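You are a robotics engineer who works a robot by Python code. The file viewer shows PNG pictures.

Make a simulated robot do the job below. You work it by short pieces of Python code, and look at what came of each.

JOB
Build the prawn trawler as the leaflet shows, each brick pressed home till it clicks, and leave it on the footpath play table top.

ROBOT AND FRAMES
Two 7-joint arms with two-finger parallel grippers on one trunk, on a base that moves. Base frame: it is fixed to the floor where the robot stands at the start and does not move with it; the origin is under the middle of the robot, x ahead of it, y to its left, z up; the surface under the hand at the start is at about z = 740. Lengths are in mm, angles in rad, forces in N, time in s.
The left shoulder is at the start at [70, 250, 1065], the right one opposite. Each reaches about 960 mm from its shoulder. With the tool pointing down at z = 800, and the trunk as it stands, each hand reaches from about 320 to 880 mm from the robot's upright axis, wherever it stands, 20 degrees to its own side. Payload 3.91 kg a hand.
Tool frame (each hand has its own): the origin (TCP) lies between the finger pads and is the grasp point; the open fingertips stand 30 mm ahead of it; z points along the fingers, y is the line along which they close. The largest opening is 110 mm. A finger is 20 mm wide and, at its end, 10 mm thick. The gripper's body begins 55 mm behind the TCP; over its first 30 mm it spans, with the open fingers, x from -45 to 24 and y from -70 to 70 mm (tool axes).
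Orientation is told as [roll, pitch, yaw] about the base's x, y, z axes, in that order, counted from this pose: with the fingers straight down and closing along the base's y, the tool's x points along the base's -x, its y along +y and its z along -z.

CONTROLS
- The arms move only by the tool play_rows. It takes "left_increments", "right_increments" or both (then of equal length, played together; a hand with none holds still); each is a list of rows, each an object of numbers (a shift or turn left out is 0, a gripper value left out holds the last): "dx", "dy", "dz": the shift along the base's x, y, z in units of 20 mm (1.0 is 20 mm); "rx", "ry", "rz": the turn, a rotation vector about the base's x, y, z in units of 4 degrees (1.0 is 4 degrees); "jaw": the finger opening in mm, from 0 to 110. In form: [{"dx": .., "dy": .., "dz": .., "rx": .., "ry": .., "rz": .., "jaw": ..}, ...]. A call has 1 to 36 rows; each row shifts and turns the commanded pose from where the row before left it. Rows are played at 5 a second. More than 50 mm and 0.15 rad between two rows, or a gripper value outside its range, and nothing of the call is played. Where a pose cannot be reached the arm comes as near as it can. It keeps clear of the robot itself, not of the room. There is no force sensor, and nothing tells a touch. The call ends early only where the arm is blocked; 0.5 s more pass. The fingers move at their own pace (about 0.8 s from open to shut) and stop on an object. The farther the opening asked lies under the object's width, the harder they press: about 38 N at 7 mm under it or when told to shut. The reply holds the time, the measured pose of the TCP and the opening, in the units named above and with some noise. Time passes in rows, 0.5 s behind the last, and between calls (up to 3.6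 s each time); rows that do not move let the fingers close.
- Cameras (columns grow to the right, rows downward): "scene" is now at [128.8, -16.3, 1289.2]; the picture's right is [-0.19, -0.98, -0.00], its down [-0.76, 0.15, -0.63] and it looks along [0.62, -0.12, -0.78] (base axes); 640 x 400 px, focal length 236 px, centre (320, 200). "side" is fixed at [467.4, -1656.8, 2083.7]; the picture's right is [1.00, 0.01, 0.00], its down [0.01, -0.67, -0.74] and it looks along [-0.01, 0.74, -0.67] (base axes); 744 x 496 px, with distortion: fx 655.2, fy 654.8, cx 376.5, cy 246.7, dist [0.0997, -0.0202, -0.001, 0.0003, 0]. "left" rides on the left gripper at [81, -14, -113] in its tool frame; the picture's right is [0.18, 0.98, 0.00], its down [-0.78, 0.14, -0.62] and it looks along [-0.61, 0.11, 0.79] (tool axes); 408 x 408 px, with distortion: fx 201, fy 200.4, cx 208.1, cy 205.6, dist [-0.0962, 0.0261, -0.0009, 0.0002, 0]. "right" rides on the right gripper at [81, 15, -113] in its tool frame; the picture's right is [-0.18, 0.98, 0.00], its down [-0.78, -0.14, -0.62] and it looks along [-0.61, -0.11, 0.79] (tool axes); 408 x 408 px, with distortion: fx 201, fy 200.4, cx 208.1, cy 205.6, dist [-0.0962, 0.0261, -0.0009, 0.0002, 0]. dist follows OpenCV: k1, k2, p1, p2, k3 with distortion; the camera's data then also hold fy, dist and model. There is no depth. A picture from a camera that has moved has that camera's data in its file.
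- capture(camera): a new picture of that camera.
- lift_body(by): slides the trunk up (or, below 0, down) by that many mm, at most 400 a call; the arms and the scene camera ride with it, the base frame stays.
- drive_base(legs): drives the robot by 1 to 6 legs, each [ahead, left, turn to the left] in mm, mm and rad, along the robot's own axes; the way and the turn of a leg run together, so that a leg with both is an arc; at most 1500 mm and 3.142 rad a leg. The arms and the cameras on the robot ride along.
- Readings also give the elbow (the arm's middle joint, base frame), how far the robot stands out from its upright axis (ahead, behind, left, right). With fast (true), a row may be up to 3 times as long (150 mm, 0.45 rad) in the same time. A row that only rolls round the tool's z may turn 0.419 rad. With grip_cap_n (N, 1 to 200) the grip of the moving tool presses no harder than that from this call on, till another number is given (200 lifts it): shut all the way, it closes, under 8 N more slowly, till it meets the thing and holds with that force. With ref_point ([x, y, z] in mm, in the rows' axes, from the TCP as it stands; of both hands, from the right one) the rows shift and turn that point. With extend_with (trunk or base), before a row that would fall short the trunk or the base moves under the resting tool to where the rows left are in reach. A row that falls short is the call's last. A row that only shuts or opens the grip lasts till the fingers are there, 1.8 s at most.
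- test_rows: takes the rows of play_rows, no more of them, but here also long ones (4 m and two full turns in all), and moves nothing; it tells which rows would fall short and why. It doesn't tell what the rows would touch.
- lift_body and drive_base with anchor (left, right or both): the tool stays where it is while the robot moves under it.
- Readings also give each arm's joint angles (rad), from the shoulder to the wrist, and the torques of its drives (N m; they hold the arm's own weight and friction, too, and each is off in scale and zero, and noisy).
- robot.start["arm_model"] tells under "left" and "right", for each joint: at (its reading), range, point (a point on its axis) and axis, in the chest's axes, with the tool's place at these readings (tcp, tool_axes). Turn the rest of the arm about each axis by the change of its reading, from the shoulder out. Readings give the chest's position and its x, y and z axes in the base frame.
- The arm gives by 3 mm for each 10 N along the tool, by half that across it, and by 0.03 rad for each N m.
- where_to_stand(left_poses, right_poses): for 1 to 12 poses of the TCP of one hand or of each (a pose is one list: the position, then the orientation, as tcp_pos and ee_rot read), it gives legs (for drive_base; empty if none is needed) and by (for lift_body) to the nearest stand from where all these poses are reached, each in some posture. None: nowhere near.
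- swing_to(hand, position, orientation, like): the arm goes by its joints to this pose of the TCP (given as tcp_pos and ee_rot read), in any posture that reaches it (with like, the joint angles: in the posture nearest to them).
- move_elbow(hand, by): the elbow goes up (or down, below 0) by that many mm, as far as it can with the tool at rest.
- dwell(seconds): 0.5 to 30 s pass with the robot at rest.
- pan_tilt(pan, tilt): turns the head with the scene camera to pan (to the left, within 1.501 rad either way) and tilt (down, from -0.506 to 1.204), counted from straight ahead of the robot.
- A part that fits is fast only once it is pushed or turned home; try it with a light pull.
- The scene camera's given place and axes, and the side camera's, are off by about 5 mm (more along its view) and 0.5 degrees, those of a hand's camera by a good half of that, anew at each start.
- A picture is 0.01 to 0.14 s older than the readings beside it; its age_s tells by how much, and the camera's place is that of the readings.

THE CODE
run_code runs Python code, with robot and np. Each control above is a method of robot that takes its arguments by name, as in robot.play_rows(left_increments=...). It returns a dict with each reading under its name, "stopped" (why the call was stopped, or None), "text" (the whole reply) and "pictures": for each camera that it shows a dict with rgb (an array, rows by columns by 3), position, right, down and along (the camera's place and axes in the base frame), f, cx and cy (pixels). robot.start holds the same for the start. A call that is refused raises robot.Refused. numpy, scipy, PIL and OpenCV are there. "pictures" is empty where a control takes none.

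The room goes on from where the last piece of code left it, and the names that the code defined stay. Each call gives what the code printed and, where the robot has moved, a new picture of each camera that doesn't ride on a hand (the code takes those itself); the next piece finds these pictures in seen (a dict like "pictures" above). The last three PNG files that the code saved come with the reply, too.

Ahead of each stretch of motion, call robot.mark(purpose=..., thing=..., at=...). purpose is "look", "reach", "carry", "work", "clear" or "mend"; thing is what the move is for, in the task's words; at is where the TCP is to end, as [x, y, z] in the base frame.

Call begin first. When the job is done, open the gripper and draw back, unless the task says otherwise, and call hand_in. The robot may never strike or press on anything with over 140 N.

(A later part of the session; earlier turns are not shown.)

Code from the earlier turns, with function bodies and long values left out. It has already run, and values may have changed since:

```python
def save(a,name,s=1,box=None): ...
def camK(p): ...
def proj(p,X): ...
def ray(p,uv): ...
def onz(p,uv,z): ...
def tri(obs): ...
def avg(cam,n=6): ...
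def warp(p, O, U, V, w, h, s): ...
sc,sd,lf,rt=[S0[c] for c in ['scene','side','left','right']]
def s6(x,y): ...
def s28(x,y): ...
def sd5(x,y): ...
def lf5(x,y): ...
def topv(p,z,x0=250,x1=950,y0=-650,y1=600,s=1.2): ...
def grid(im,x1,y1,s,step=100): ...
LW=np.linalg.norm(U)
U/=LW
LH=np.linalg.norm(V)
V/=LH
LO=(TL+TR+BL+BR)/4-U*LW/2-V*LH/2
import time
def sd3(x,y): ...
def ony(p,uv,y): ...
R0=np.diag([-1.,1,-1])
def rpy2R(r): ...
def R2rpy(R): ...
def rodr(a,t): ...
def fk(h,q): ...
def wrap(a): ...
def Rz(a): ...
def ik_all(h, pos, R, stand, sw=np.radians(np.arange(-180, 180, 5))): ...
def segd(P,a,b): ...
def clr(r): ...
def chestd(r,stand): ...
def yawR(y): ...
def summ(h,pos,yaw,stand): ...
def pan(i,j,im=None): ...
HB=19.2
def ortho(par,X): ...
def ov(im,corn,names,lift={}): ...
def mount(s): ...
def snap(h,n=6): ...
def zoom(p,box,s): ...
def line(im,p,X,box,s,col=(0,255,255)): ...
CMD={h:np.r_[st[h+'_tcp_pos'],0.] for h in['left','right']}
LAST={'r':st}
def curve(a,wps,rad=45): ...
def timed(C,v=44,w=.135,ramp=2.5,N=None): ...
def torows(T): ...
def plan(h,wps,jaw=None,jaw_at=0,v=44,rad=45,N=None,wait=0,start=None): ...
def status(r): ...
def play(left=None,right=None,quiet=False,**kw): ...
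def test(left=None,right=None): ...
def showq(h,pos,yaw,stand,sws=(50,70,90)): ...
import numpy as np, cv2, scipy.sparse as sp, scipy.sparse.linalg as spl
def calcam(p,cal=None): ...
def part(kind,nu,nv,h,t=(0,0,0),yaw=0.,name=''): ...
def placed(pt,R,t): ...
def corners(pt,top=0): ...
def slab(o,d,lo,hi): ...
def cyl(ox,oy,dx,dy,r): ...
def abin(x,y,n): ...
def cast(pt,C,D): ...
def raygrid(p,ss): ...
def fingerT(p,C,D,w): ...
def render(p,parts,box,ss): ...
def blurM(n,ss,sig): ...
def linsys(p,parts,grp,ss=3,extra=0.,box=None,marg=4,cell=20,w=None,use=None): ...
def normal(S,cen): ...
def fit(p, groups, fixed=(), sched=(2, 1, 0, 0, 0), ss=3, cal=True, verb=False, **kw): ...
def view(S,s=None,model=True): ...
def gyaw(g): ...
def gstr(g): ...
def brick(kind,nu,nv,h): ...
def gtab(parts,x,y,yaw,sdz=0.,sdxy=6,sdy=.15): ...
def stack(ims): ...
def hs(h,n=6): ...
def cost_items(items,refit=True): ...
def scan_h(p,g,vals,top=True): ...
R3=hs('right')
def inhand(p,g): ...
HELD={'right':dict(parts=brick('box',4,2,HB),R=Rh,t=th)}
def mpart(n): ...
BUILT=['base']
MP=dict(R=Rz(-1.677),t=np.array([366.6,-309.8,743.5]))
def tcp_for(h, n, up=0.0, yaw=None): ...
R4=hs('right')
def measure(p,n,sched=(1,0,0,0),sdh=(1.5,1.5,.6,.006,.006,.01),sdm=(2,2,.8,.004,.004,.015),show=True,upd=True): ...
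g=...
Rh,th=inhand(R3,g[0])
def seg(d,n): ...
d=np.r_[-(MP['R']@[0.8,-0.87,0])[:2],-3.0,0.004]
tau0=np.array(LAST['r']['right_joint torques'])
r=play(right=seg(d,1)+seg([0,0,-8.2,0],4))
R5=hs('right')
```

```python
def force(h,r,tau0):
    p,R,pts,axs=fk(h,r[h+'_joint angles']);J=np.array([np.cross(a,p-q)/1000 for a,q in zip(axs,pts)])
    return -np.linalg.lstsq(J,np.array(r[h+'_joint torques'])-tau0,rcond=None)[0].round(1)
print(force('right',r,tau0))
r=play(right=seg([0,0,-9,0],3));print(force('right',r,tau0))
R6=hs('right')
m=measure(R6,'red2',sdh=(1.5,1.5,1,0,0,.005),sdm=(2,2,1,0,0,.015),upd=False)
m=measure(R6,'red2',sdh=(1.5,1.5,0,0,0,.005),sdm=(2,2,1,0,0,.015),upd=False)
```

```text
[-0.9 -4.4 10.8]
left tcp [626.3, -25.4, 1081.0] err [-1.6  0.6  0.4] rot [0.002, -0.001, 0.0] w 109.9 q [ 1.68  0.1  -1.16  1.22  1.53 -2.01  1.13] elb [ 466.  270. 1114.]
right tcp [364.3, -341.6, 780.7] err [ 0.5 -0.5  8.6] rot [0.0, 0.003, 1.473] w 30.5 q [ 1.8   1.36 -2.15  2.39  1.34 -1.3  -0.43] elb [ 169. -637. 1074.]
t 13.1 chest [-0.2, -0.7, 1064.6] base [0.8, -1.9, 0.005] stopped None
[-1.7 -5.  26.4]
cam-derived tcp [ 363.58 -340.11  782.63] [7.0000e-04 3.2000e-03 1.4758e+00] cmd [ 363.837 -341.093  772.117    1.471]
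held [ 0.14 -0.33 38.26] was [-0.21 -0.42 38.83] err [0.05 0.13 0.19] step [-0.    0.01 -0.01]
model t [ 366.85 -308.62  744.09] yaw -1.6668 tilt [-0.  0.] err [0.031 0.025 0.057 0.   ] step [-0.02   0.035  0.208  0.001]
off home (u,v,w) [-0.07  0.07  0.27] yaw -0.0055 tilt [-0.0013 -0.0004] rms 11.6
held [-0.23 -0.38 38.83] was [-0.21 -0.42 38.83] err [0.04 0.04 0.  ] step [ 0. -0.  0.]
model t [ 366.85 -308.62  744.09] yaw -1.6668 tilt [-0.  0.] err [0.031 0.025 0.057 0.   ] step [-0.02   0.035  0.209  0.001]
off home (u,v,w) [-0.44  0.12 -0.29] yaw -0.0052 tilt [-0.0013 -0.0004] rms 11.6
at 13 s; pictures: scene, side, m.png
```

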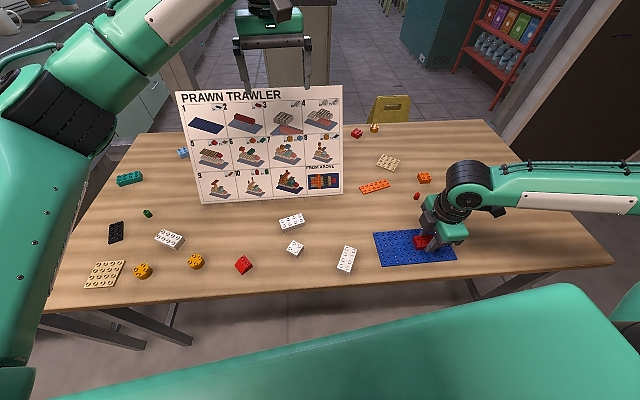

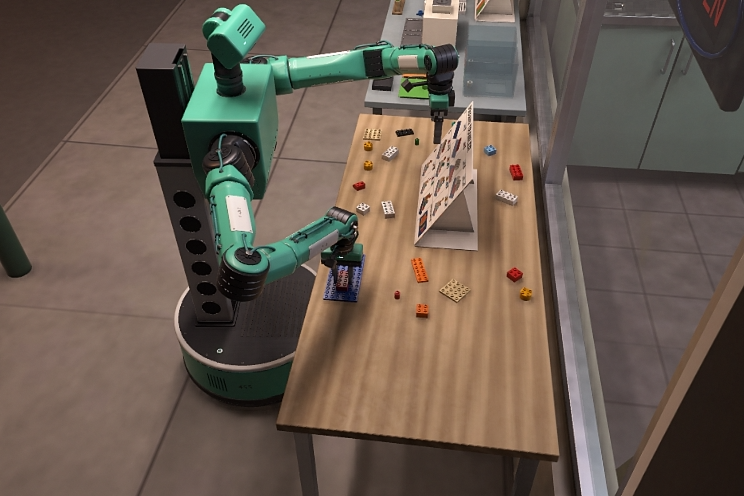

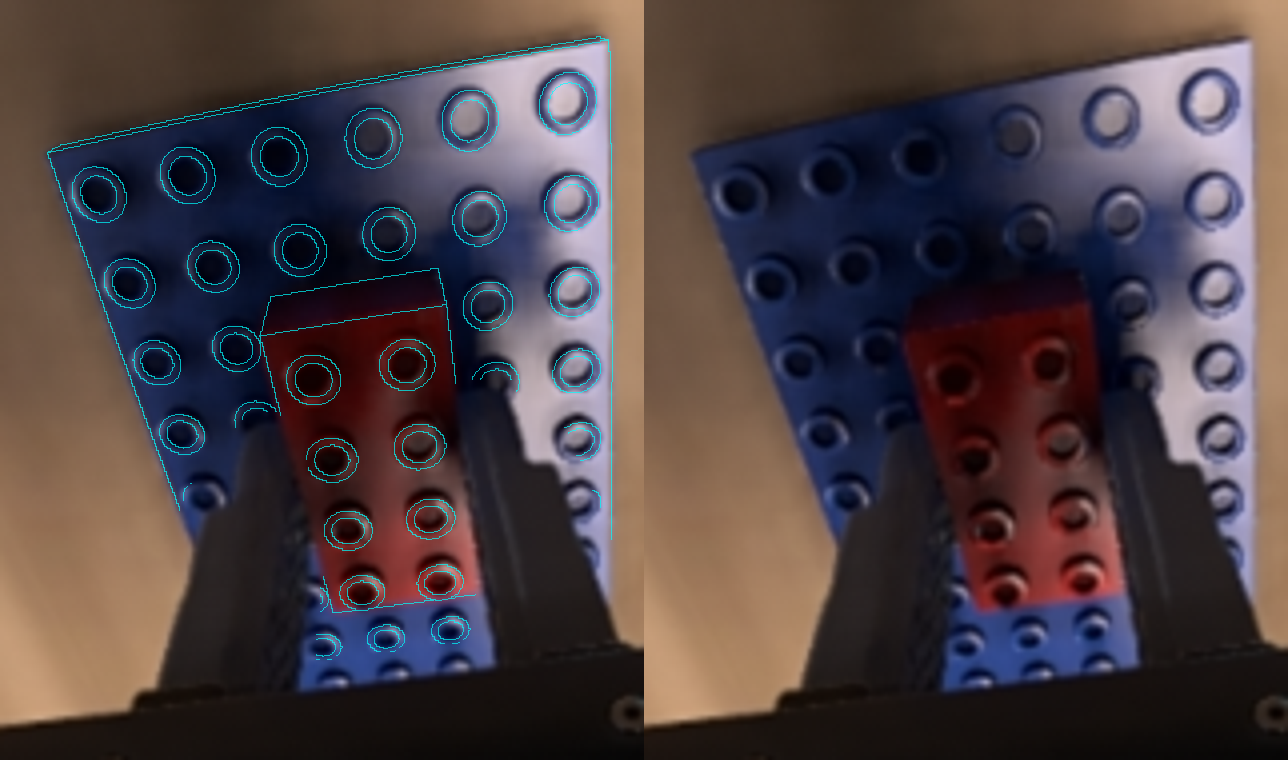

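```python
r=play(right=seg([0,0,13.5,0],3));print(force('right',r,tau0))
R7=hs('right')
MP['R']=Rz(-1.6668);MP['t']=np.array([366.6,-309,746.])
m=measure(R7,'red2',sched=(2,1,0,0,0),sdh=(1.5,1.5,0,0,0,.005),sdm=(2,2,4,0.01,0.01,.015),upd=False)
```

```text
left tcp [627.3, -25.5, 1081.5] err [-0.6  0.5  0.9] rot [0.002, 0.001, 0.0] w 109.9 q [ 1.68  0.1  -1.16  1.22  1.53 -2.01  1.14] elb [ 466.  272. 1113.]
right tcp [363.7, -341.9, 786.0] err [-0.1 -0.8  0.4] rot [0.003, 0.0, 1.474] w 30.5 q [ 1.8   1.37 -2.14  2.4   1.35 -1.31 -0.43] elb [ 169. -636. 1075.]
t 14.1 chest [2.3, -0.1, 1064.5] base [0.8, -1.7, 0.005] stopped None
[-0.4  0.2 -1.6]
cam-derived tcp [ 364.27 -339.95  785.51] [2.0000e-03 8.0000e-04 1.4744e+00] cmd [ 363.837 -341.093  785.617    1.471]
held [-0.22 -0.4  38.83] was [-0.21 -0.42 38.83] err [0.04 0.04 0.  ] step [-0.01  0.01 -0.  ]
model t [ 367.53 -308.34  747.12] yaw -1.6687 tilt [-0.0077 -0.0022] err [0.029 0.025 0.068 0.   ] step [ 0.015 -0.001  0.039  0.   ]
off home (u,v,w) [-0.41  0.16 -0.35] yaw -0.0041 tilt [-0.0018  0.0083] rms 11.3
at 14 s; pictures: scene, side, m.png
```

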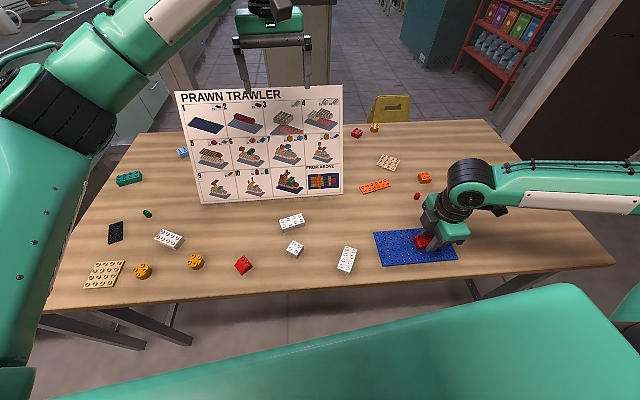

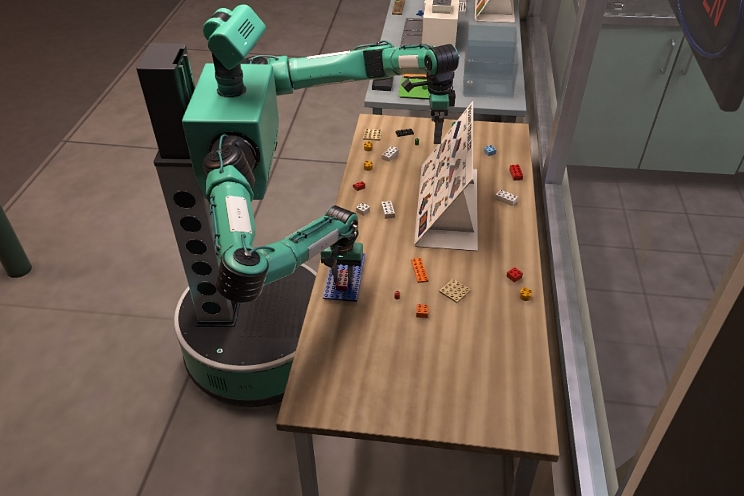

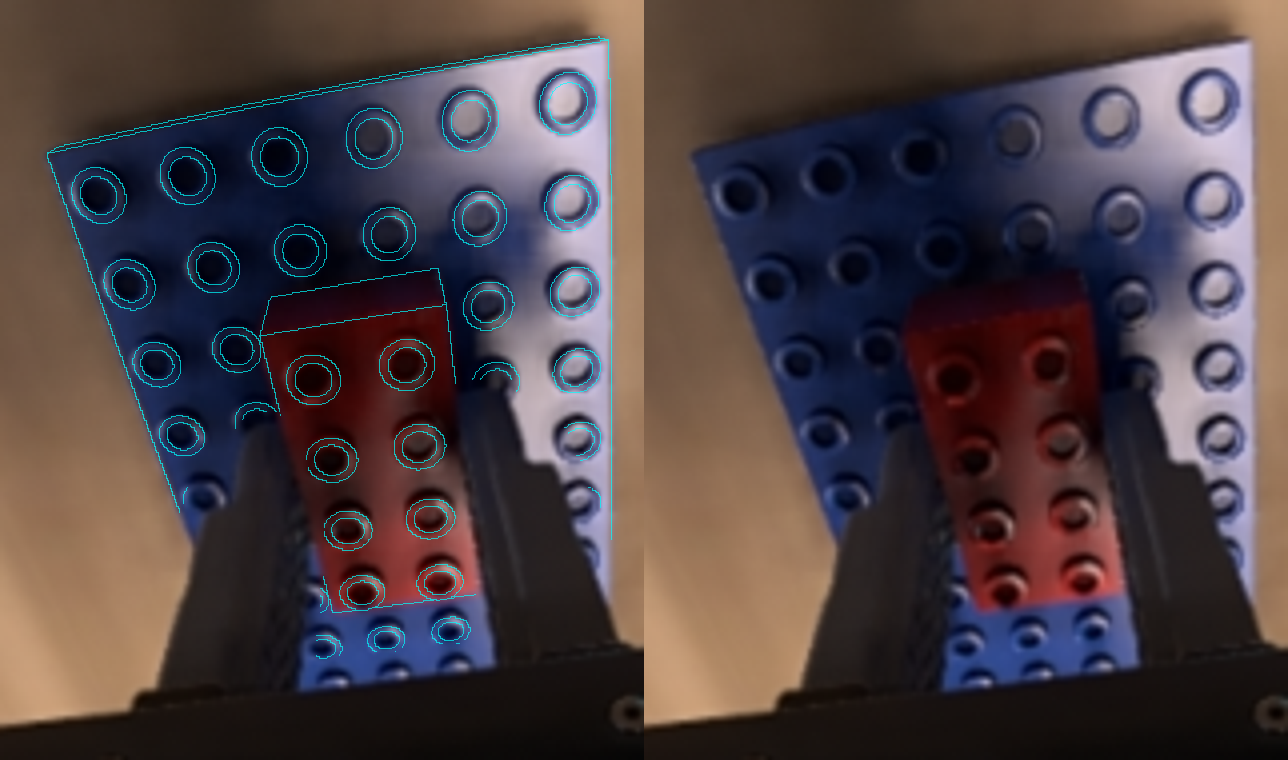

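```python
MP['R']=Rz(-1.6675);MP['t']=np.array([367.,-308.8,743.2])
PARTS={'redF':(930,195),'whF':(880,55),'whA':(359,-129),'whB':(495,-10),'whL':(505,305),'wh22':(410,-8),'slope':(395,120),'tanL':(435,435),'tanR':(675,-365),'or':(580,-445),'teal':(750,470),'lb':(855,330),'yF':(870,-378),'yA':(422,230),'yB':(422,350),'blk':(550,445),'boom':(580,-282),'rl':(515,-387),'gl':(597,380)}
def feas(h,pos,stand,yaws):
    best=-1
    for y in yaws:
        for r in ik_all(h,pos,yawR(y),stand,np.radians([60,75,90])):
            if r['q'][5]<0 and r['q'][1]<1.75:
                best=max(best,min(r['mg'],(chestd(r,stand)-70)/100,(clr(r)-80)/100))
        if best>0.05: break
    return best
def evalstand(stand):
    out={}
    for k,(x,y) in PARTS.items():
        if k in('redF','whF'): continue
        h='left' if y>100 else 'right'
        out[k]=min(feas(h,(x,y,z),stand,[-1.2 if h=='left' else 1.2]) for z in(772,830))
    for h,ya in(('left',-1.67),('right',1.47)):
        for nm,pos in(('stern',(372,-245,800)),('mid',(365,-330,860)),('top',(330,-272,930)),('bow',(360,-372,820))):
            out[h[0]+nm]=feas(h,pos,stand,[ya])
    return out
t0=time.time();res=[]
for bx in(0,40,80,120):
  for by in(0,-80,-160):
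    for hd in(0,-.12,-.24):
      for cz in(1066,1140):
        o=evalstand((bx,by,hd,cz));res.append(((bx,by,hd,cz),[k for k,v in o.items() if v<0.05]))
res.sort(key=lambda a:len(a[1]))
for a in res[:22]: print(a)
print(time.time()-t0)
```

```text
((0, 0, -0.24, 1140), ['yF', 'lbow'])
((0, -80, -0.12, 1140), ['lb', 'yF'])
((0, 0, -0.12, 1066), ['yF', 'lmid', 'lbow'])
((0, -80, -0.12, 1066), ['tanL', 'lb', 'yF'])
((0, -160, 0, 1066), ['teal', 'lb', 'yF'])
((0, -160, 0, 1140), ['teal', 'lb', 'yF'])
((0, -160, -0.12, 1140), ['teal', 'lb', 'yF'])
((40, -80, -0.12, 1140), ['slope', 'yF', 'rtop'])
((0, 0, -0.24, 1066), ['slope', 'tanL', 'yF', 'yB'])
((0, -80, 0, 1066), ['lb', 'yF', 'lbow', 'rtop'])
((0, -80, 0, 1140), ['lb', 'yF', 'lbow', 'rtop'])
((0, -80, -0.24, 1066), ['slope', 'tanL', 'yF', 'yB'])
((0, -80, -0.24, 1140), ['tanL', 'lb', 'yF', 'yB'])
((0, -160, -0.12, 1066), ['tanL', 'lb', 'yF', 'yB'])
((40, 0, -0.12, 1140), ['yF', 'lmid', 'lbow', 'rtop'])
((0, 0, -0.12, 1140), ['lb', 'yF', 'lmid', 'lbow', 'rtop'])
((0, -160, -0.24, 1140), ['whB', 'tanL', 'lb', 'yF', 'yB'])
((40, -160, 0, 1066), ['slope', 'lb', 'rmid', 'rtop', 'rbow'])
((40, -160, 0, 1140), ['lb', 'yF', 'rmid', 'rtop', 'rbow'])
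((80, -160, 0, 1140), ['slope', 'lb', 'rmid', 'rtop', 'rbow'])
((0, 0, 0, 1066), ['lb', 'yF', 'lmid', 'ltop', 'lbow', 'rtop'])
((0, 0, 0, 1140), ['lb', 'yF', 'lmid', 'ltop', 'lbow', 'rtop'])
8.589961051940918
at 14 s; pictures: none, as the robot has not moved
```

```python
SD=snap('side',10)
gb,S=fit(SD,[dict(parts=[mpart('base')],R=MP['R'],t=MP['t']+[0,0,4],sd=[10,10,0,0,0,.05])],sched=(2,1,0,0));print('side base',gstr(gb[0]))
EST={}
ims=[]
for k,ps,x,y,ya in [('whA',brick('box',4,2,HB),359,-129,-.57),('redF',brick('box',4,2,HB),930,195,-1.59),('whF',brick('box',4,2,HB),880,55,-.6),('whB',brick('box',4,2,HB),492,-10,-1.4),('whL',brick('box',4,2,HB),500,305,-2.15),('wh22',brick('box',2,2,HB),410,-8,.8)]:
    g,S=fit(SD,[gtab(ps,x,y,ya,sdxy=15,sdy=.3)],sched=(2,1.5,1,1,0,0,0));EST[k]=g[0];print(k,gstr(g[0]));ims.append(view(S,6))
save(np.hstack([stack(ims[:3])[:600],stack(ims[3:])[:600]]),'a.png')
for stand in [(330,0,0,1150),(330,0,0,1200),(330,0,0,1260),(330,-40,0,1200),(300,0,0,1260)]:
    print(stand)
    print(' L red  ',summ('left',(930,195,775),-np.pi/2,stand))
    print(' R white',summ('right',(880,55,775),1.0,stand))
    print(' R white high',summ('right',(880,55,1090),1.0,stand))
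    print(' L red high ',summ('left',(930,195,1090),-np.pi/2,stand))
```

```text
side base t [ 362.96 -304.16  747.2 ] yaw -1.6536 tilt [-0.  0.] err [0.513 0.725 0.    0.007] step [-1.101  0.348  0.    -0.004]
whA t [ 364.05 -124.47  737.2 ] yaw -0.9698 tilt [-0.  0.] err [1.087 1.826 0.    0.051] step [-0.045  0.634  0.    -0.05 ]
redF t [932.09 202.64 737.2 ] yaw -1.4869 tilt [-0. -0.] err [0.383 0.469 0.    0.013] step [ 0.108  0.032 -0.    -0.002]
whF t [879.61  62.32 737.2 ] yaw -0.6260 tilt [-0.  0.] err [0.442 0.493 0.    0.02 ] step [ 0.066  0.128 -0.     0.003]
whB t [488.82  -3.39 737.2 ] yaw -1.3843 tilt [ 0. -0.] err [0.414 0.541 0.    0.016] step [-0.08  -0.139 -0.     0.   ]
whL t [498.64 316.08 737.2 ] yaw -2.1352 tilt [-0. -0.] err [0.48  0.667 0.    0.02 ] step [-0.34  -0.053 -0.    -0.003]
wh22 t [408.58  -0.77 737.2 ] yaw 0.8507 tilt [-0.  0.] err [0.457 0.584 0.    0.038] step [-0.126  0.236  0.     0.003]
(330, 0, 0, 1150)
 L red   40:131/148/0.0 50:128/158/0.2 60:126/166/0.3 70:123/172/0.5 80:121/175/0.7 90:118/175/0.7 100:116/172/0.5 110:114/167/0.4 120:111/159/0.3
 R white 30:120/87/0.0 40:122/97/0.1 50:123/107/0.3 60:123/114/0.4 70:119/120/0.5 80:110/123/0.5 90:94/123/0.6 100:83/121/0.5 110:79/116/0.4 120:79/109/0.3
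 R white high 20:305/62/0.1 30:305/76/0.3 40:305/89/0.4 50:305/102/0.5 60:288/112/0.5 70:268/120/0.5 80:244/125/0.4 90:217/127/0.3 100:187/126/0.2 110:153/122/0.0
 L red high  40:321/137/0.0 50:317/151/0.2 60:312/162/0.4 60:312/162/0.0 70:303/170/0.5 70:303/170/0.1 80:291/176/0.4 90:276/178/0.3 100:257/178/0.1 110:233/174/0.0
(330, 0, 0, 1200)
 L red   40:134/147/0.0 50:131/156/0.2 60:128/164/0.3 70:124/169/0.5 80:119/171/0.7 90:115/171/0.7 100:111/168/0.6 110:106/163/0.5 120:102/155/0.4
 R white 40:124/96/0.1 50:124/105/0.2 60:123/111/0.4 70:120/116/0.5 80:112/119/0.5 90:95/119/0.5 100:76/117/0.5 110:63/112/0.5 120:58/105/0.4
 R white high 20:305/61/0.1 30:305/76/0.2 40:305/91/0.4 50:305/104/0.5 60:305/114/0.5 70:298/122/0.6 80:274/127/0.5 90:246/129/0.3 100:214/128/0.2 110:179/124/0.1
 L red high  40:323/139/0.0 50:322/153/0.2 60:318/164/0.4 60:318/164/0.0 70:311/173/0.6 70:311/173/0.0 80:300/178/0.5 90:286/180/0.3 100:267/179/0.2 110:244/175/0.1
(330, 0, 0, 1260)
 L red   40:137/145/0.0 50:133/153/0.2 60:128/159/0.3 70:123/163/0.5 80:117/165/0.7 90:111/165/0.8 100:104/162/0.7 110:97/156/0.6 120:90/149/0.5
 R white 40:124/94/0.0 50:124/101/0.2 60:123/106/0.3 70:119/110/0.4 80:112/112/0.5 90:98/112/0.5 100:75/110/0.5 110:51/105/0.5 120:32/99/0.5
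 R white high 20:305/63/0.1 30:305/78/0.2 40:305/93/0.3 50:305/106/0.4 60:305/116/0.5 70:305/124/0.6 80:305/128/0.5 90:280/130/0.4 100:246/129/0.3 110:208/124/0.2 120:167/117/0.0
 L red high  40:323/142/0.0 50:323/155/0.2 60:322/166/0.4 60:322/166/0.0 70:317/174/0.6 80:309/180/0.5 90:296/181/0.4 100:278/180/0.3 110:255/175/0.1 120:228/167/0.0
(330, -40, 0, 1200)
 L red   50:126/164/0.2 60:121/171/0.3 70:116/176/0.5 80:111/178/0.8 90:106/178/0.7 100:101/175/0.6 110:97/170/0.5 120:92/161/0.4
 R white 40:121/88/0.1 50:122/96/0.2 60:122/102/0.3 70:119/106/0.4 80:111/108/0.4 90:96/108/0.4 100:79/106/0.5 110:66/101/0.4 120:60/94/0.4
 R white high 20:305/54/0.1 30:305/69/0.3 40:305/82/0.3 50:305/95/0.4 60:305/104/0.4 70:301/112/0.5 80:277/117/0.5 90:250/119/0.3 100:220/118/0.2 110:186/114/0.1
 L red high  50:321/160/0.1 60:316/171/0.3 60:316/171/0.1 70:309/180/0.5 70:309/180/0.1 80:297/185/0.5 90:281/187/0.3 100:261/186/0.2 110:237/182/0.1
(300, 0, 0, 1260)
 L red   40:127/142/0.0 50:123/149/0.2 60:118/155/0.4 70:113/159/0.5 80:107/160/0.7 90:101/159/0.8 100:94/157/0.7 110:88/151/0.6 120:81/144/0.5
 R white 40:115/93/0.0 50:114/99/0.2 60:112/104/0.3 70:106/107/0.4 80:97/109/0.4 90:81/109/0.5 100:58/106/0.5 110:33/102/0.5 120:9/95/0.5
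 R white high 20:305/65/0.0 30:305/80/0.2 40:305/93/0.3 50:305/105/0.4 60:305/115/0.5 70:305/122/0.5 80:304/126/0.5 90:276/128/0.4 100:243/127/0.3 110:205/122/0.2 120:164/115/0.1
 L red high  40:323/140/0.0 50:323/153/0.2 60:320/163/0.4 70:315/171/0.6 80:305/175/0.5 90:292/177/0.4 100:274/176/0.3 110:252/171/0.2 120:226/164/0.0
at 14 s; pictures: a.png
```

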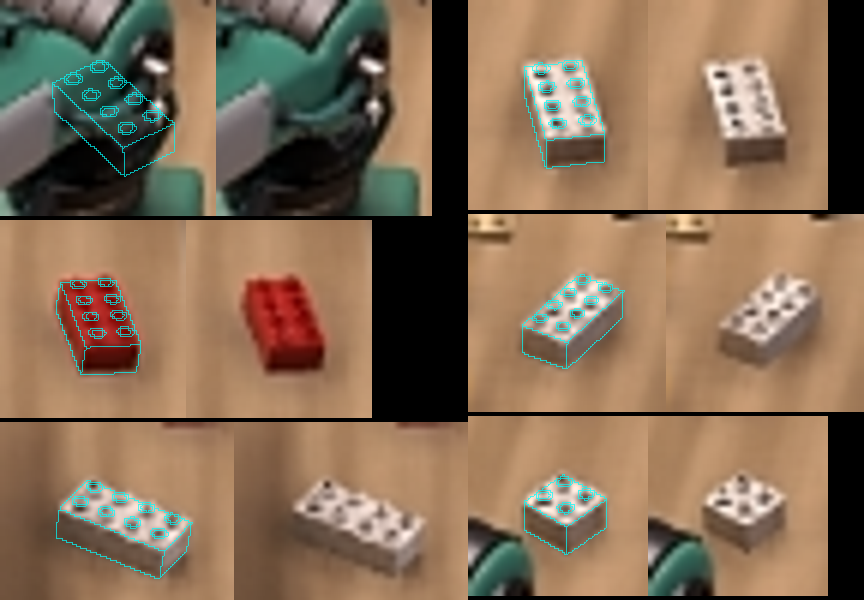

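```python
BUILT.append('red2')
robot.mark(purpose='clear',thing='red 2x4 brick',at=[530,-70,1020])
c=CMD['right']+[0,0,-4.3,0]
rr=seg([0,0,-4.3,0],2)+[dict(dx=0.),dict(jaw=88.)]
r2=plan('right',[c+[0,0,70,0],(530,-70,1020,0.95)],start=c,rad=60)
ll=plan('left',[(601,198,1020,-1.49)],jaw=56)
print(len(rr),len(r2),len(ll));print(test(left=ll,right=rr+r2))
play(right=rr)
robot.mark(purpose='reach',thing='far red 2x4 brick and far white 2x4 brick',at=[931,198,776])
play(left=ll,right=r2)
L1=hs('left');R8=hs('right')
save(np.hstack([L1['rgb'],R8['rgb']]),'a.png',2)
```

```text
4 13 14
every row is in reach
left tcp [627.3, -25.6, 1081.2] err [-0.6  0.4  0.6] rot [0.002, 0.001, 0.0] w 109.9 q [ 1.68  0.1  -1.16  1.22  1.53 -2.01  1.14] elb [ 466.  272. 1113.]
right tcp [364.5, -341.6, 782.0] err [ 0.7 -0.5  0.7] rot [0.002, 0.0, 1.474] w 88.0 q [ 1.79  1.37 -2.14  2.4   1.34 -1.3  -0.43] elb [ 168. -635. 1073.]
t 15.7 chest [2.2, -0.2, 1064.6] base [0.8, -1.8, 0.005] stopped None
left tcp [602.0, 199.8, 1019.0] err [ 1.   1.8 -1. ] rot [-0.001, -0.004, -1.483] w 56.6 q [ 1.75  0.7  -1.44  1.66  1.73 -1.79 -0.49] elb [ 386.  492. 1124.]
right tcp [530.8, -68.8, 1020.8] err [0.8 1.2 0.8] rot [0.001, 0.004, 0.951] w 88.0 q [ 2.03  0.48 -1.76  1.79  1.97 -1.52  0.31] elb [ 399. -416. 1224.]
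t 19.4 chest [1.8, 0.8, 1065.5] base [0.8, -1.8, 0.005] stopped None
cam-derived tcp [ 599.92  199.78 1019.13] [ 3.0000e-04 -4.0000e-03 -1.4863e+00] cmd [ 601.    198.   1020.     -1.49]
cam-derived tcp [ 529.95  -69.12 1020.52] [0.     0.006  0.9513] cmd [ 5.30e+02 -7.00e+01  1.02e+03  9.50e-01]
at 19 s; pictures: scene, side, a.png
```

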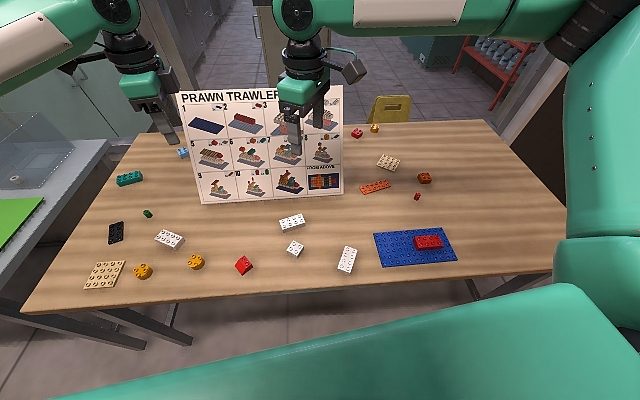

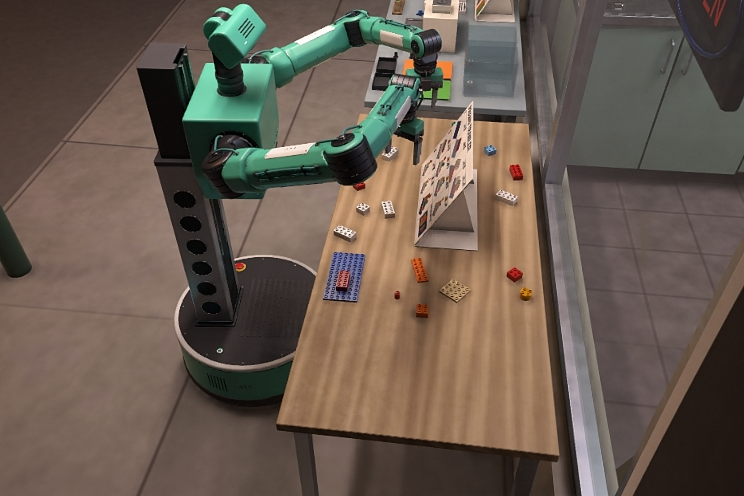

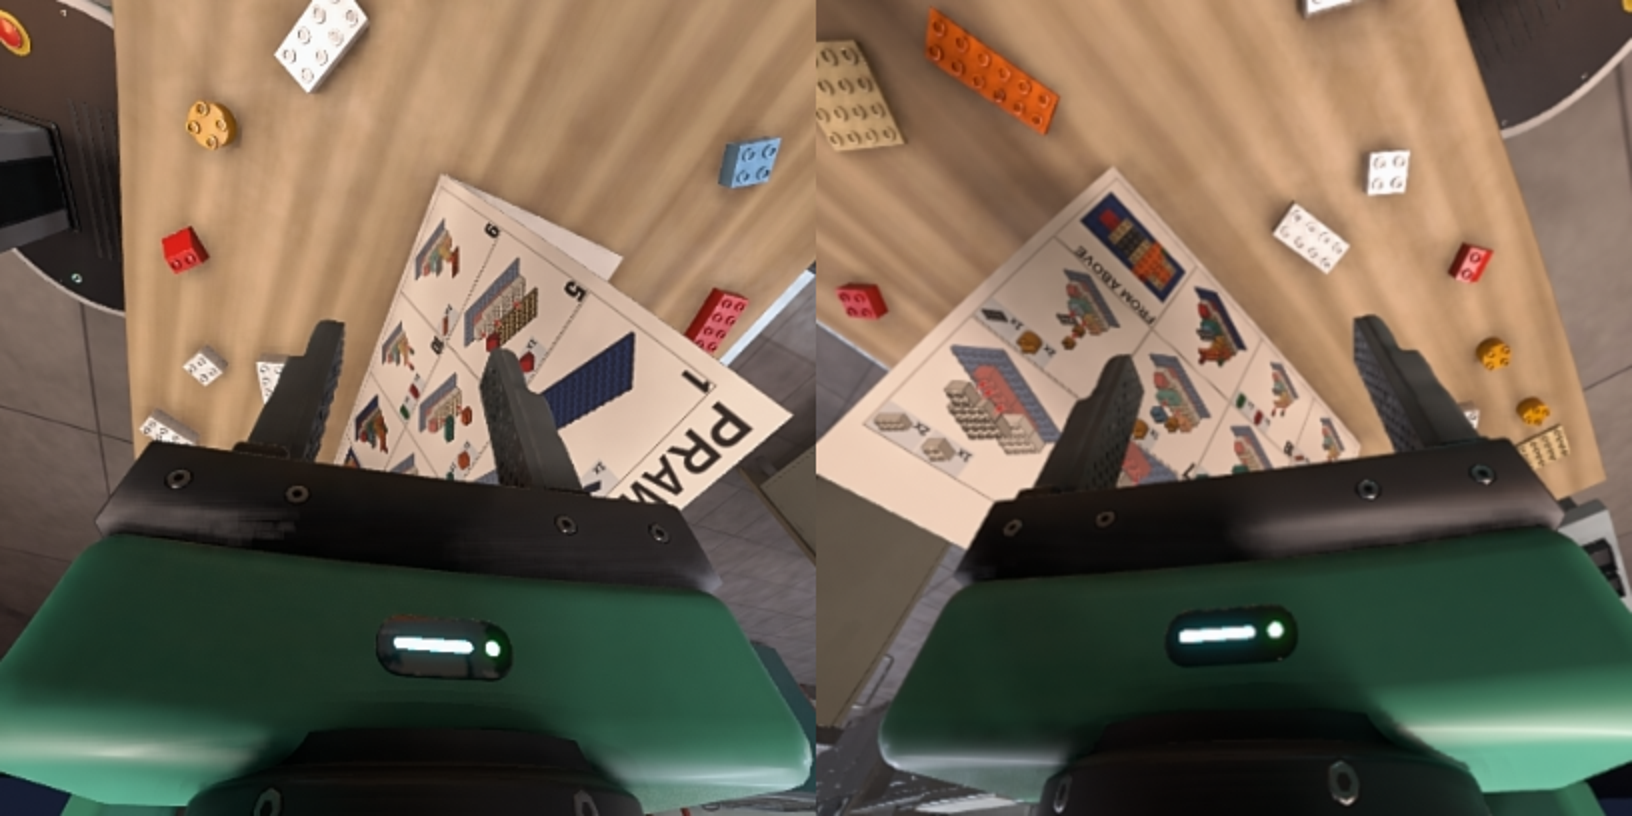

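```python
def h2(x,y): return (x/2-.25,y/2-.25)
print('TL',tri([(calcam(L1),h2(793,415)),(sc,s6(57,72))]),'BL',tri([(calcam(L1),h2(443,175)),(calcam(R8),h2(1359-816,447))]),'BR',onz(calcam(R8),h2(1114-816,167),748))
save(np.vstack([warp(calcam(L1),LO-U*5-V*5,U,V,LW+10,LH+10,3.5)[:,:750],]),'a.png')
save(warp(calcam(R8),LO-U*5-V*5,U,V,LW+10,LH+10,4)[:,800:],'b.png')
def resync(r,dz=0):
    # commanded poses ride with the robot
    b0=np.array(LAST['r']['robot x, y, heading']);b1=np.array(r['robot x, y, heading'])
    for h in CMD:
        c=CMD[h].copy();dh=b1[2]-b0[2]
        c[:2]=(Rz(dh)@np.r_[c[:2]-b0[:2],0])[:2]+b1[:2];c[2]+=dz;c[3]+=dh;CMD[h]=c
    LAST['r']=r;status(r)
r=robot.lift_body(by=80);resync(r,80)
assert not r['stopped'] and r['left_tcp_pos'][2]>1090 and r['right_tcp_pos'][2]>1090
r=robot.drive_base(legs=[[325,0,0]]);resync(r)
L2=hs('left');R9=hs('right')
save(np.hstack([L2['rgb'],R9['rgb']]),'c.png',2)
```

```text
TL [ 758.40102549  224.10398107 1005.47683799] BL [613.86065431 238.2450375  746.06200271] BR [[ 570.44844165 -176.00278056  748.        ]]
left tcp [601.3, 200.4, 1099.5] err [ 0.3  2.4 -0.5] rot [-0.001, -0.004, -1.483] w 56.6 q [ 1.76  0.7  -1.47  1.66  1.74 -1.78 -0.5 ] elb [ 383.  490. 1207.]
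right tcp [530.4, -69.1, 1098.8] err [ 0.4  0.9 -1.2] rot [0.001, 0.004, 0.951] w 88.0 q [ 2.03  0.48 -1.76  1.79  1.97 -1.52  0.31] elb [ 402. -415. 1302.]
t 21.0 chest [2.5, 0.3, 1144.7] base [0.8, -1.8, 0.005] stopped None
left tcp [924.8, 201.8, 1099.8] err [-2.6  9.4 -0.2] rot [0.0, -0.004, -1.483] w 56.6 q [ 1.77  0.7  -1.46  1.66  1.74 -1.78 -0.49] elb [ 707.  493. 1207.]
right tcp [853.2, -70.0, 1100.7] err [-1.   5.   0.7] rot [0.0, 0.003, 0.951] w 88.0 q [ 2.03  0.48 -1.76  1.79  1.97 -1.52  0.31] elb [ 722. -418. 1303.]
t 23.5 chest [325.5, 0.9, 1145.9] base [325.6, -2.6, -0.003] stopped None
cam-derived tcp [ 922.55  200.02 1099.86] [-2.0000e-04 -2.0000e-03 -1.4851e+00] cmd [ 927.379  192.392 1100.      -1.498]
cam-derived tcp [ 852.85  -68.78 1100.64] [-1.000e-04  5.700e-03  9.518e-01] cmd [ 8.54237e+02 -7.50310e+01  1.10000e+03  9.42000e-01]
at 24 s; pictures: scene, side, a.png, b.png, c.png
```

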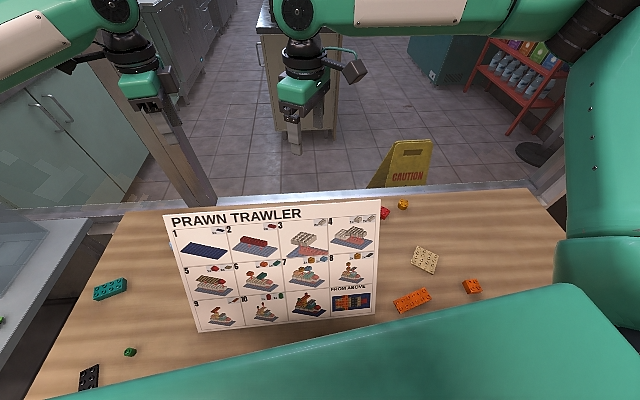

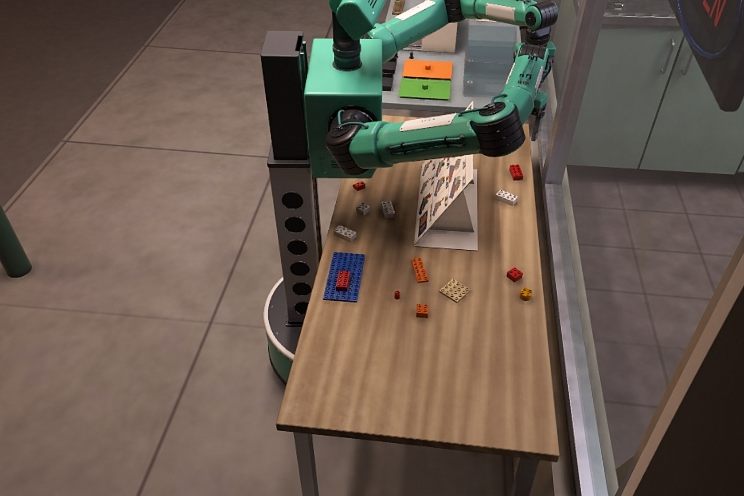

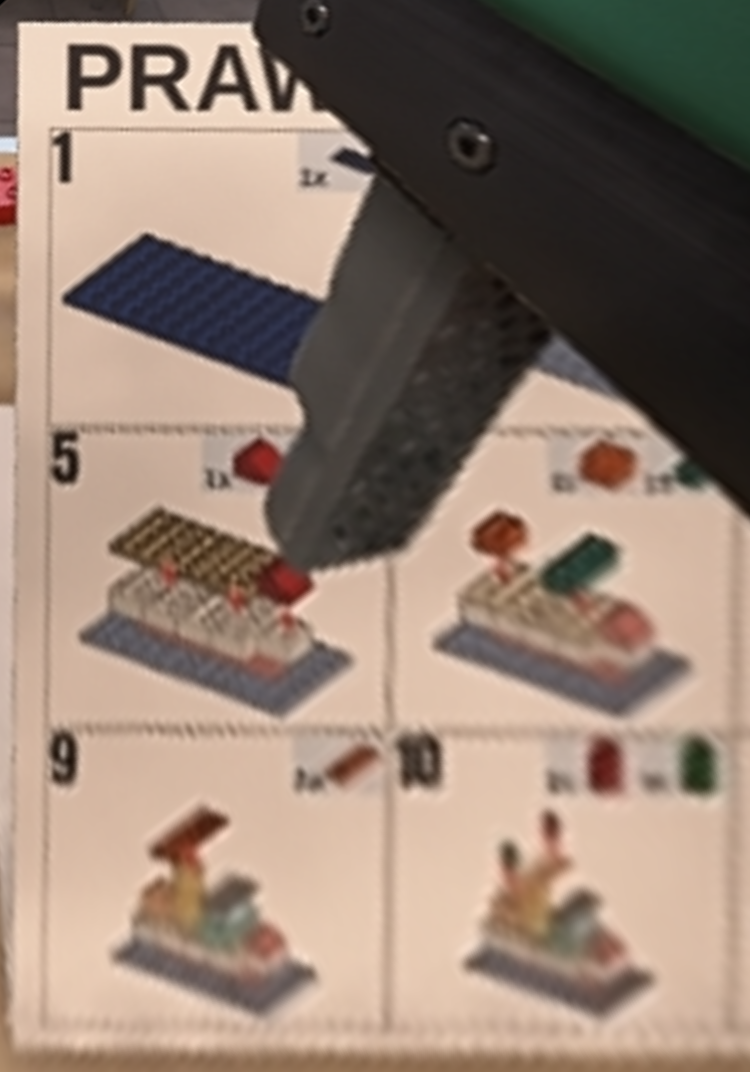

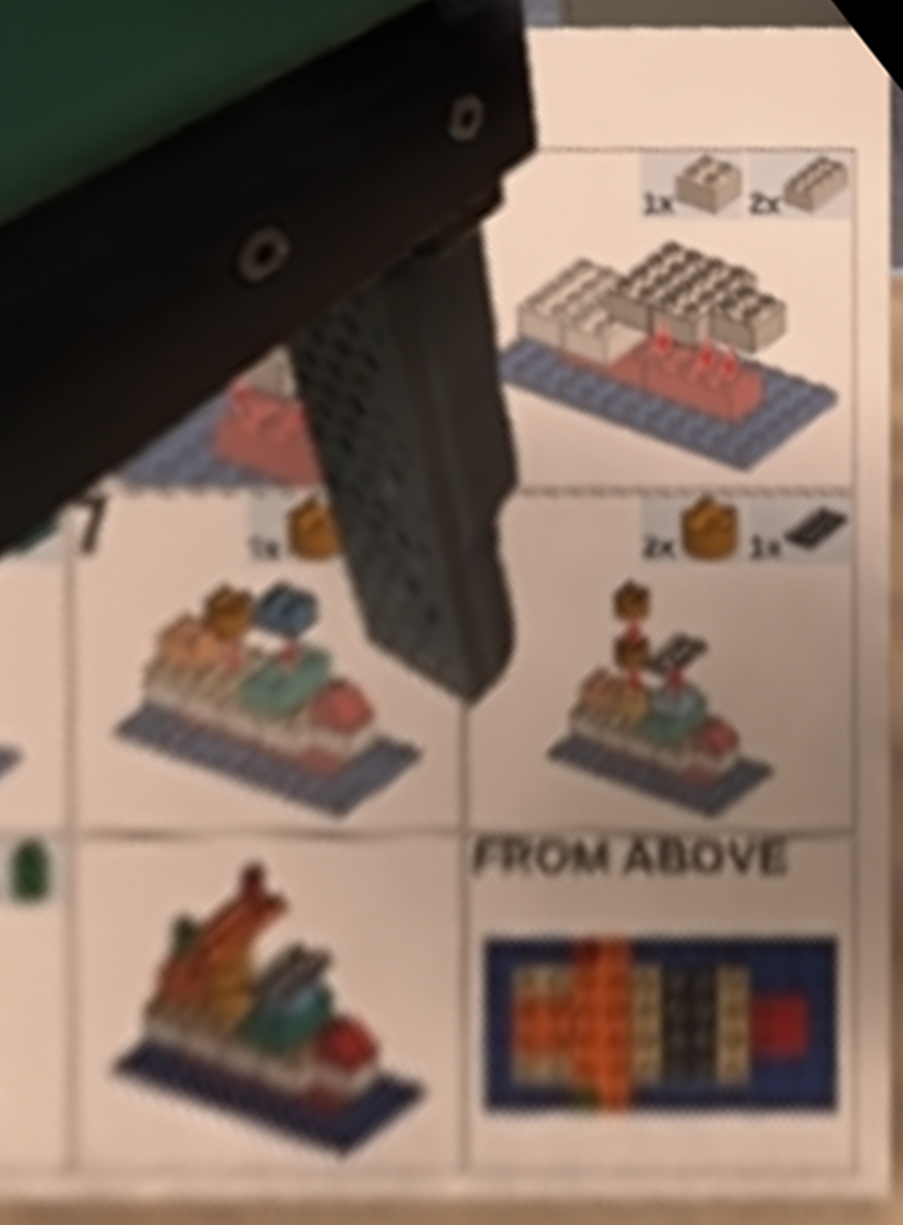

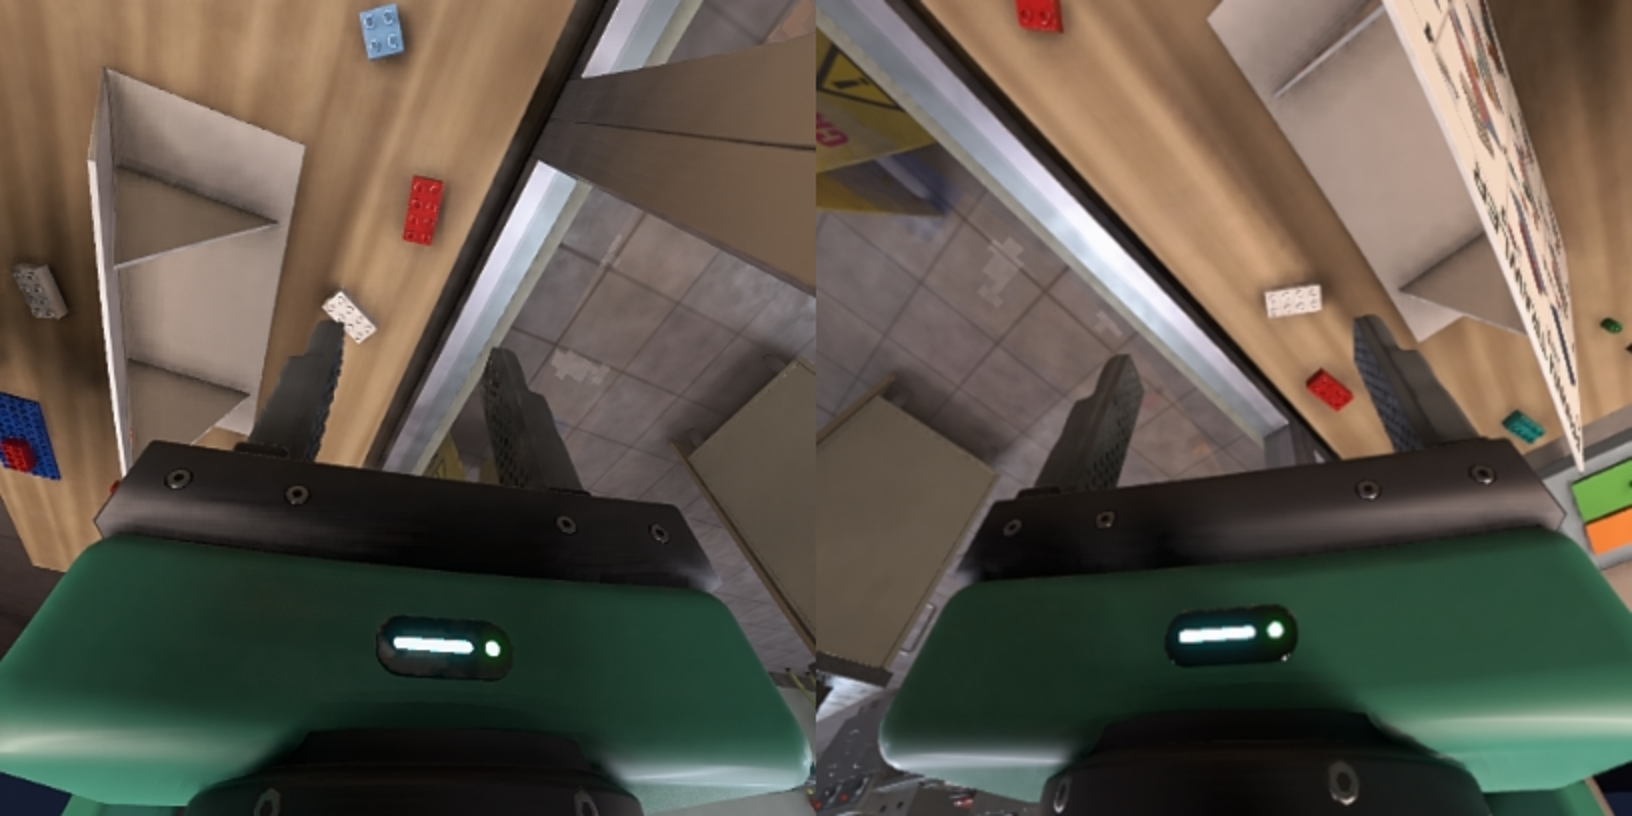

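```python
def sync(ps):
    for p in ps:
        h=p['h'];r=LAST['r'];CMD[h]=np.r_[(p['tcp']+r[h+'_tcp_pos'])/2,(R2rpy(p['R'])[2]+r[h+'_ee_rot'][2])/2]
sync([L2,R9])
print('post',onz(calcam(L2),[h2(540,160),h2(583,78)],0))
def locate(p,ps,x,y,ya,sched=(2,1.5,1,0,0),sdz=0,ss=3,**kw):
    g,S=fit(p,[gtab(ps,x,y,ya,sdz=sdz,sdxy=10,sdy=.3)],sched=sched,ss=ss,**kw);print(gstr(g[0]),'rms %.1f'%S['rms']);return g[0],S
B42=brick('box',4,2,HB)
gr,S1=locate(L2,B42,932,197,-1.49);gw,S2=locate(R9,B42,880,57,-.62);gr2,S3=locate(R9,B42,932,197,-1.49)
save(stack([view(S1,6),view(S2,6),view(S3,6)]),'a.png')
T=np.r_[gr['t'][:2],822,gyaw(gr)];print(T)
rows=plan('left',[T]);print(test(left=rows))
```

```text
post [[1241.46301781  262.56654149    0.        ]
 [1267.07918543  456.0358782     0.        ]]
t [930.95 192.15 737.2 ] yaw -1.4923 tilt [-0. -0.] err [0.197 0.193 0.    0.007] step [ 0.001 -0.018  0.    -0.001] rms 9.7
t [880.83  51.73 737.2 ] yaw -0.6372 tilt [-0. -0.] err [0.142 0.13  0.    0.006] step [-0.057  0.059 -0.     0.002] rms 11.3
t [932.75 190.88 737.2 ] yaw -1.4891 tilt [-0.  0.] err [0.166 0.182 0.    0.007] step [-0.022  0.06  -0.    -0.001] rms 7.5
[930.94748237 192.14806915 822.          -1.49226761]
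every row is in reach
at 24 s; pictures: scene, side, a.png
```

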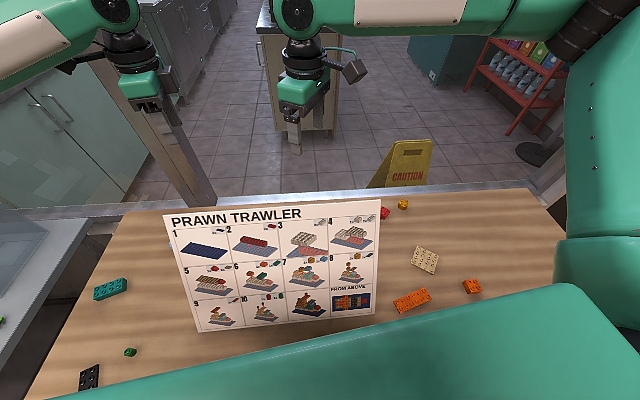

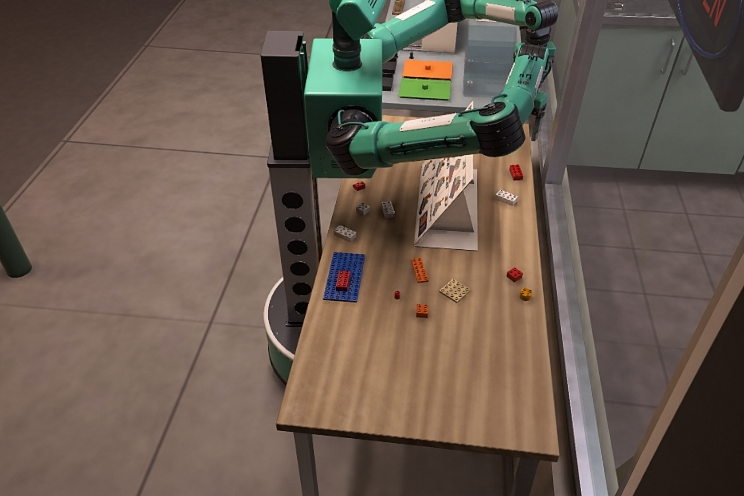

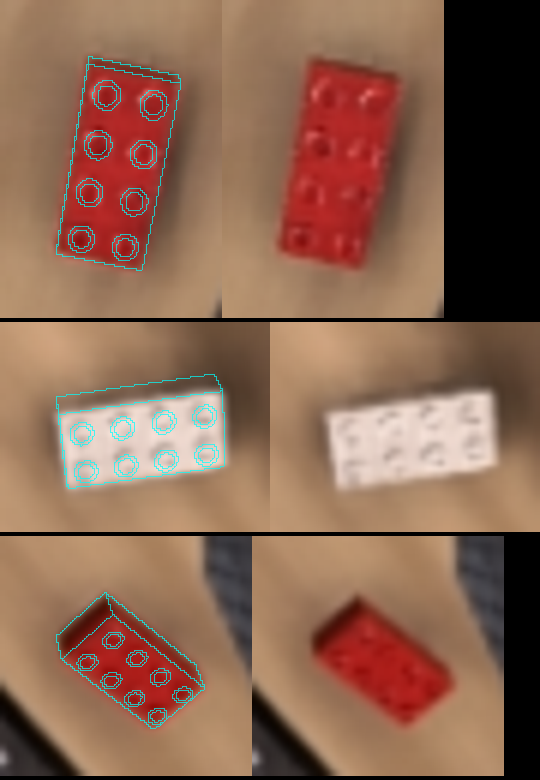

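```python
robot.mark(purpose='reach',thing='far red 2x4 brick',at=[931,192,776])
play(left=rows)
L3=hs('left')
gr,S1=locate(L3,B42,931,192,-1.49,sdz=3,ss=4);gw2,S2=locate(L3,B42,880.8,52,-.637,sdz=3)
save(L3['rgb'],'a.png',2.5);save(view(S1),'b.png')
```

```text
left tcp [932.2, 194.0, 821.9] err [ 1.3  1.9 -0.1] rot [-0.003, -0.002, -1.493] w 56.6 q [ 1.39  0.67 -1.65  1.64  1.42 -1.39 -0.51] elb [ 713.  486. 1082.]
right tcp [854.6, -70.1, 1100.5] err [ 1.6 -0.7 -0.2] rot [0.001, 0.004, 0.951] w 88.0 q [ 2.03  0.48 -1.76  1.79  1.98 -1.52  0.31] elb [ 727. -417. 1303.]
t 25.7 chest [327.2, 0.7, 1142.9] base [325.5, -2.6, -0.003] stopped None
cam-derived tcp [932.27 192.84 821.66] [-0.0044 -0.0016 -1.494 ] cmd [930.947 192.148 822.     -1.492]
t [934.08 191.3  737.46] yaw -1.4928 tilt [ 0. -0.] err [0.041 0.085 0.208 0.001] step [ 0.009 -0.03  -0.058 -0.   ] rms 8.6
Traceback (most recent call last):
  File "code33", line 5, in <module>
    gr,S1=locate(L3,B42,931,192,-1.49,sdz=3,ss=4);gw2,S2=locate(L3,B42,880.8,52,-.637,sdz=3)
                                                         ~~~~~~^^^^^^^^^^^^^^^^^^^^^^^^^^^^^
  File "code32", line 8, in locate
    g,S=fit(p,[gtab(ps,x,y,ya,sdz=sdz,sdxy=10,sdy=.3)],sched=sched,ss=ss,**kw);print(gstr(g[0]),'rms %.1f'%S['rms']);return g[0],S
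        ~~~^^^^^^^^^^^^^^^^^^^^^^^^^^^^^^^^^^^^^^^^^^^^^^^^^^^^^^^^^^^^^^^^^^^
RuntimeError: Factor is exactly singular
at 26 s; pictures: scene, side
```

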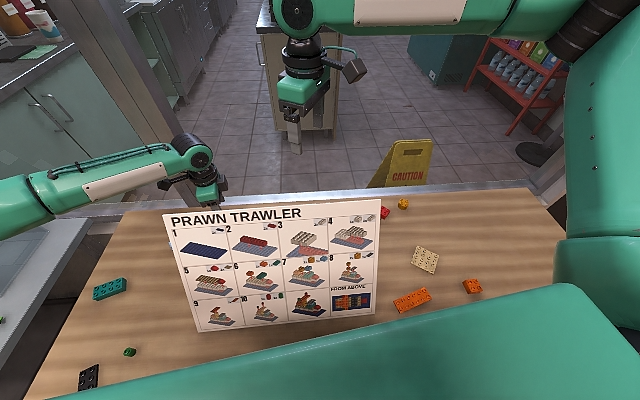

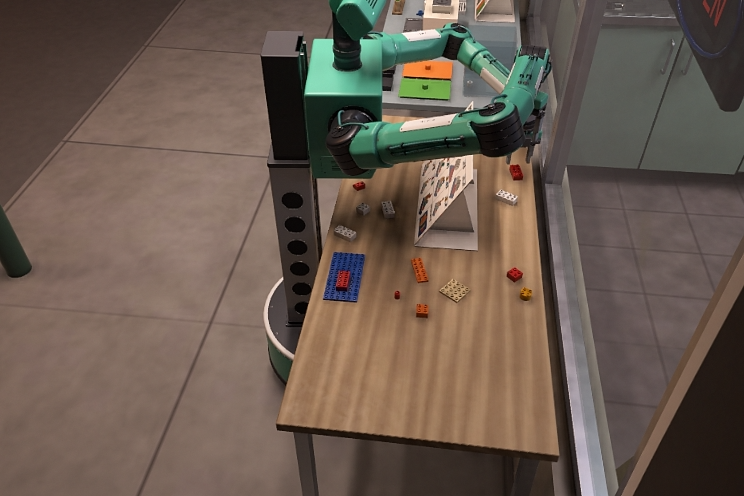

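```python
save(view(S1),'b.png')
def grasp_pose(p,g,depth,off=0.,per=np.pi,rel=0.):
    # command that puts the part's bottom centre at tool (off,0,depth); rel: tool yaw minus part yaw
    h=p['h'];cy=R2rpy(p['R'])[2];ya=gyaw(g)+rel;ya=cy+(ya-cy+per/2)%per-per/2
    tg=g['t']-yawR(ya)@np.array([off,0,depth])
    return CMD[h]+np.r_[tg-p['tcp'],ya-cy]
def gripped(h,g,per=np.pi,show=True,zsd=0.,z=None):
    p=hs(h);gg=dict(g,sd=[3,3,3,0,0,.05])
    gs,S=fit(p,[gg],sched=(2,1,0,0,0),ss=4);Rh,th=inhand(p,gs[0]);print('in hand',th.round(2),'yaw %.4f'%np.arctan2(*(R0@Rh)[1::-1,0]),gstr(gs[0]),'rms %.1f'%S['rms'])
    HELD[h]=dict(parts=g['parts'],R=Rh,t=th,per=per,pic=p)
    if show: save(view(S),'g.png')
    return p
T=grasp_pose(L3,gr,38.0);print(T)
play(left=plan('left',[T],v=25)+[dict(jaw=0.)])
L4=gripped('left',gr)
```

```text
[932.75556237 190.60315768 775.79309692  -1.49107765]
left tcp [933.6, 190.5, 776.3] err [ 0.8 -0.1  0.5] rot [0.0, -0.003, -1.492] w 30.2 q [ 1.32  0.65 -1.68  1.58  1.36 -1.31 -0.52] elb [ 717.  475. 1062.]
right tcp [854.5, -70.2, 1100.1] err [ 1.5 -0.8 -0.6] rot [0.001, 0.006, 0.949] w 88.0 q [ 2.03  0.48 -1.76  1.79  1.97 -1.52  0.31] elb [ 723. -414. 1305.]
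t 28.1 chest [326.7, -0.0, 1147.8] base [325.5, -2.6, -0.003] stopped None
cam-derived tcp [933.16 191.16 775.28] [ 4.0000e-04 -3.4000e-03 -1.4948e+00] cmd [932.756 190.603 775.793  -1.491]
in hand [-0.32  0.53 37.88] yaw 0.0012 t [933.74 190.75 737.4 ] yaw -1.4937 tilt [ 0. -0.] err [0.045 0.076 0.14  0.001] step [-0.003 -0.001 -0.002  0.   ] rms 9.8
at 28 s; pictures: scene, side, b.png, g.png
```

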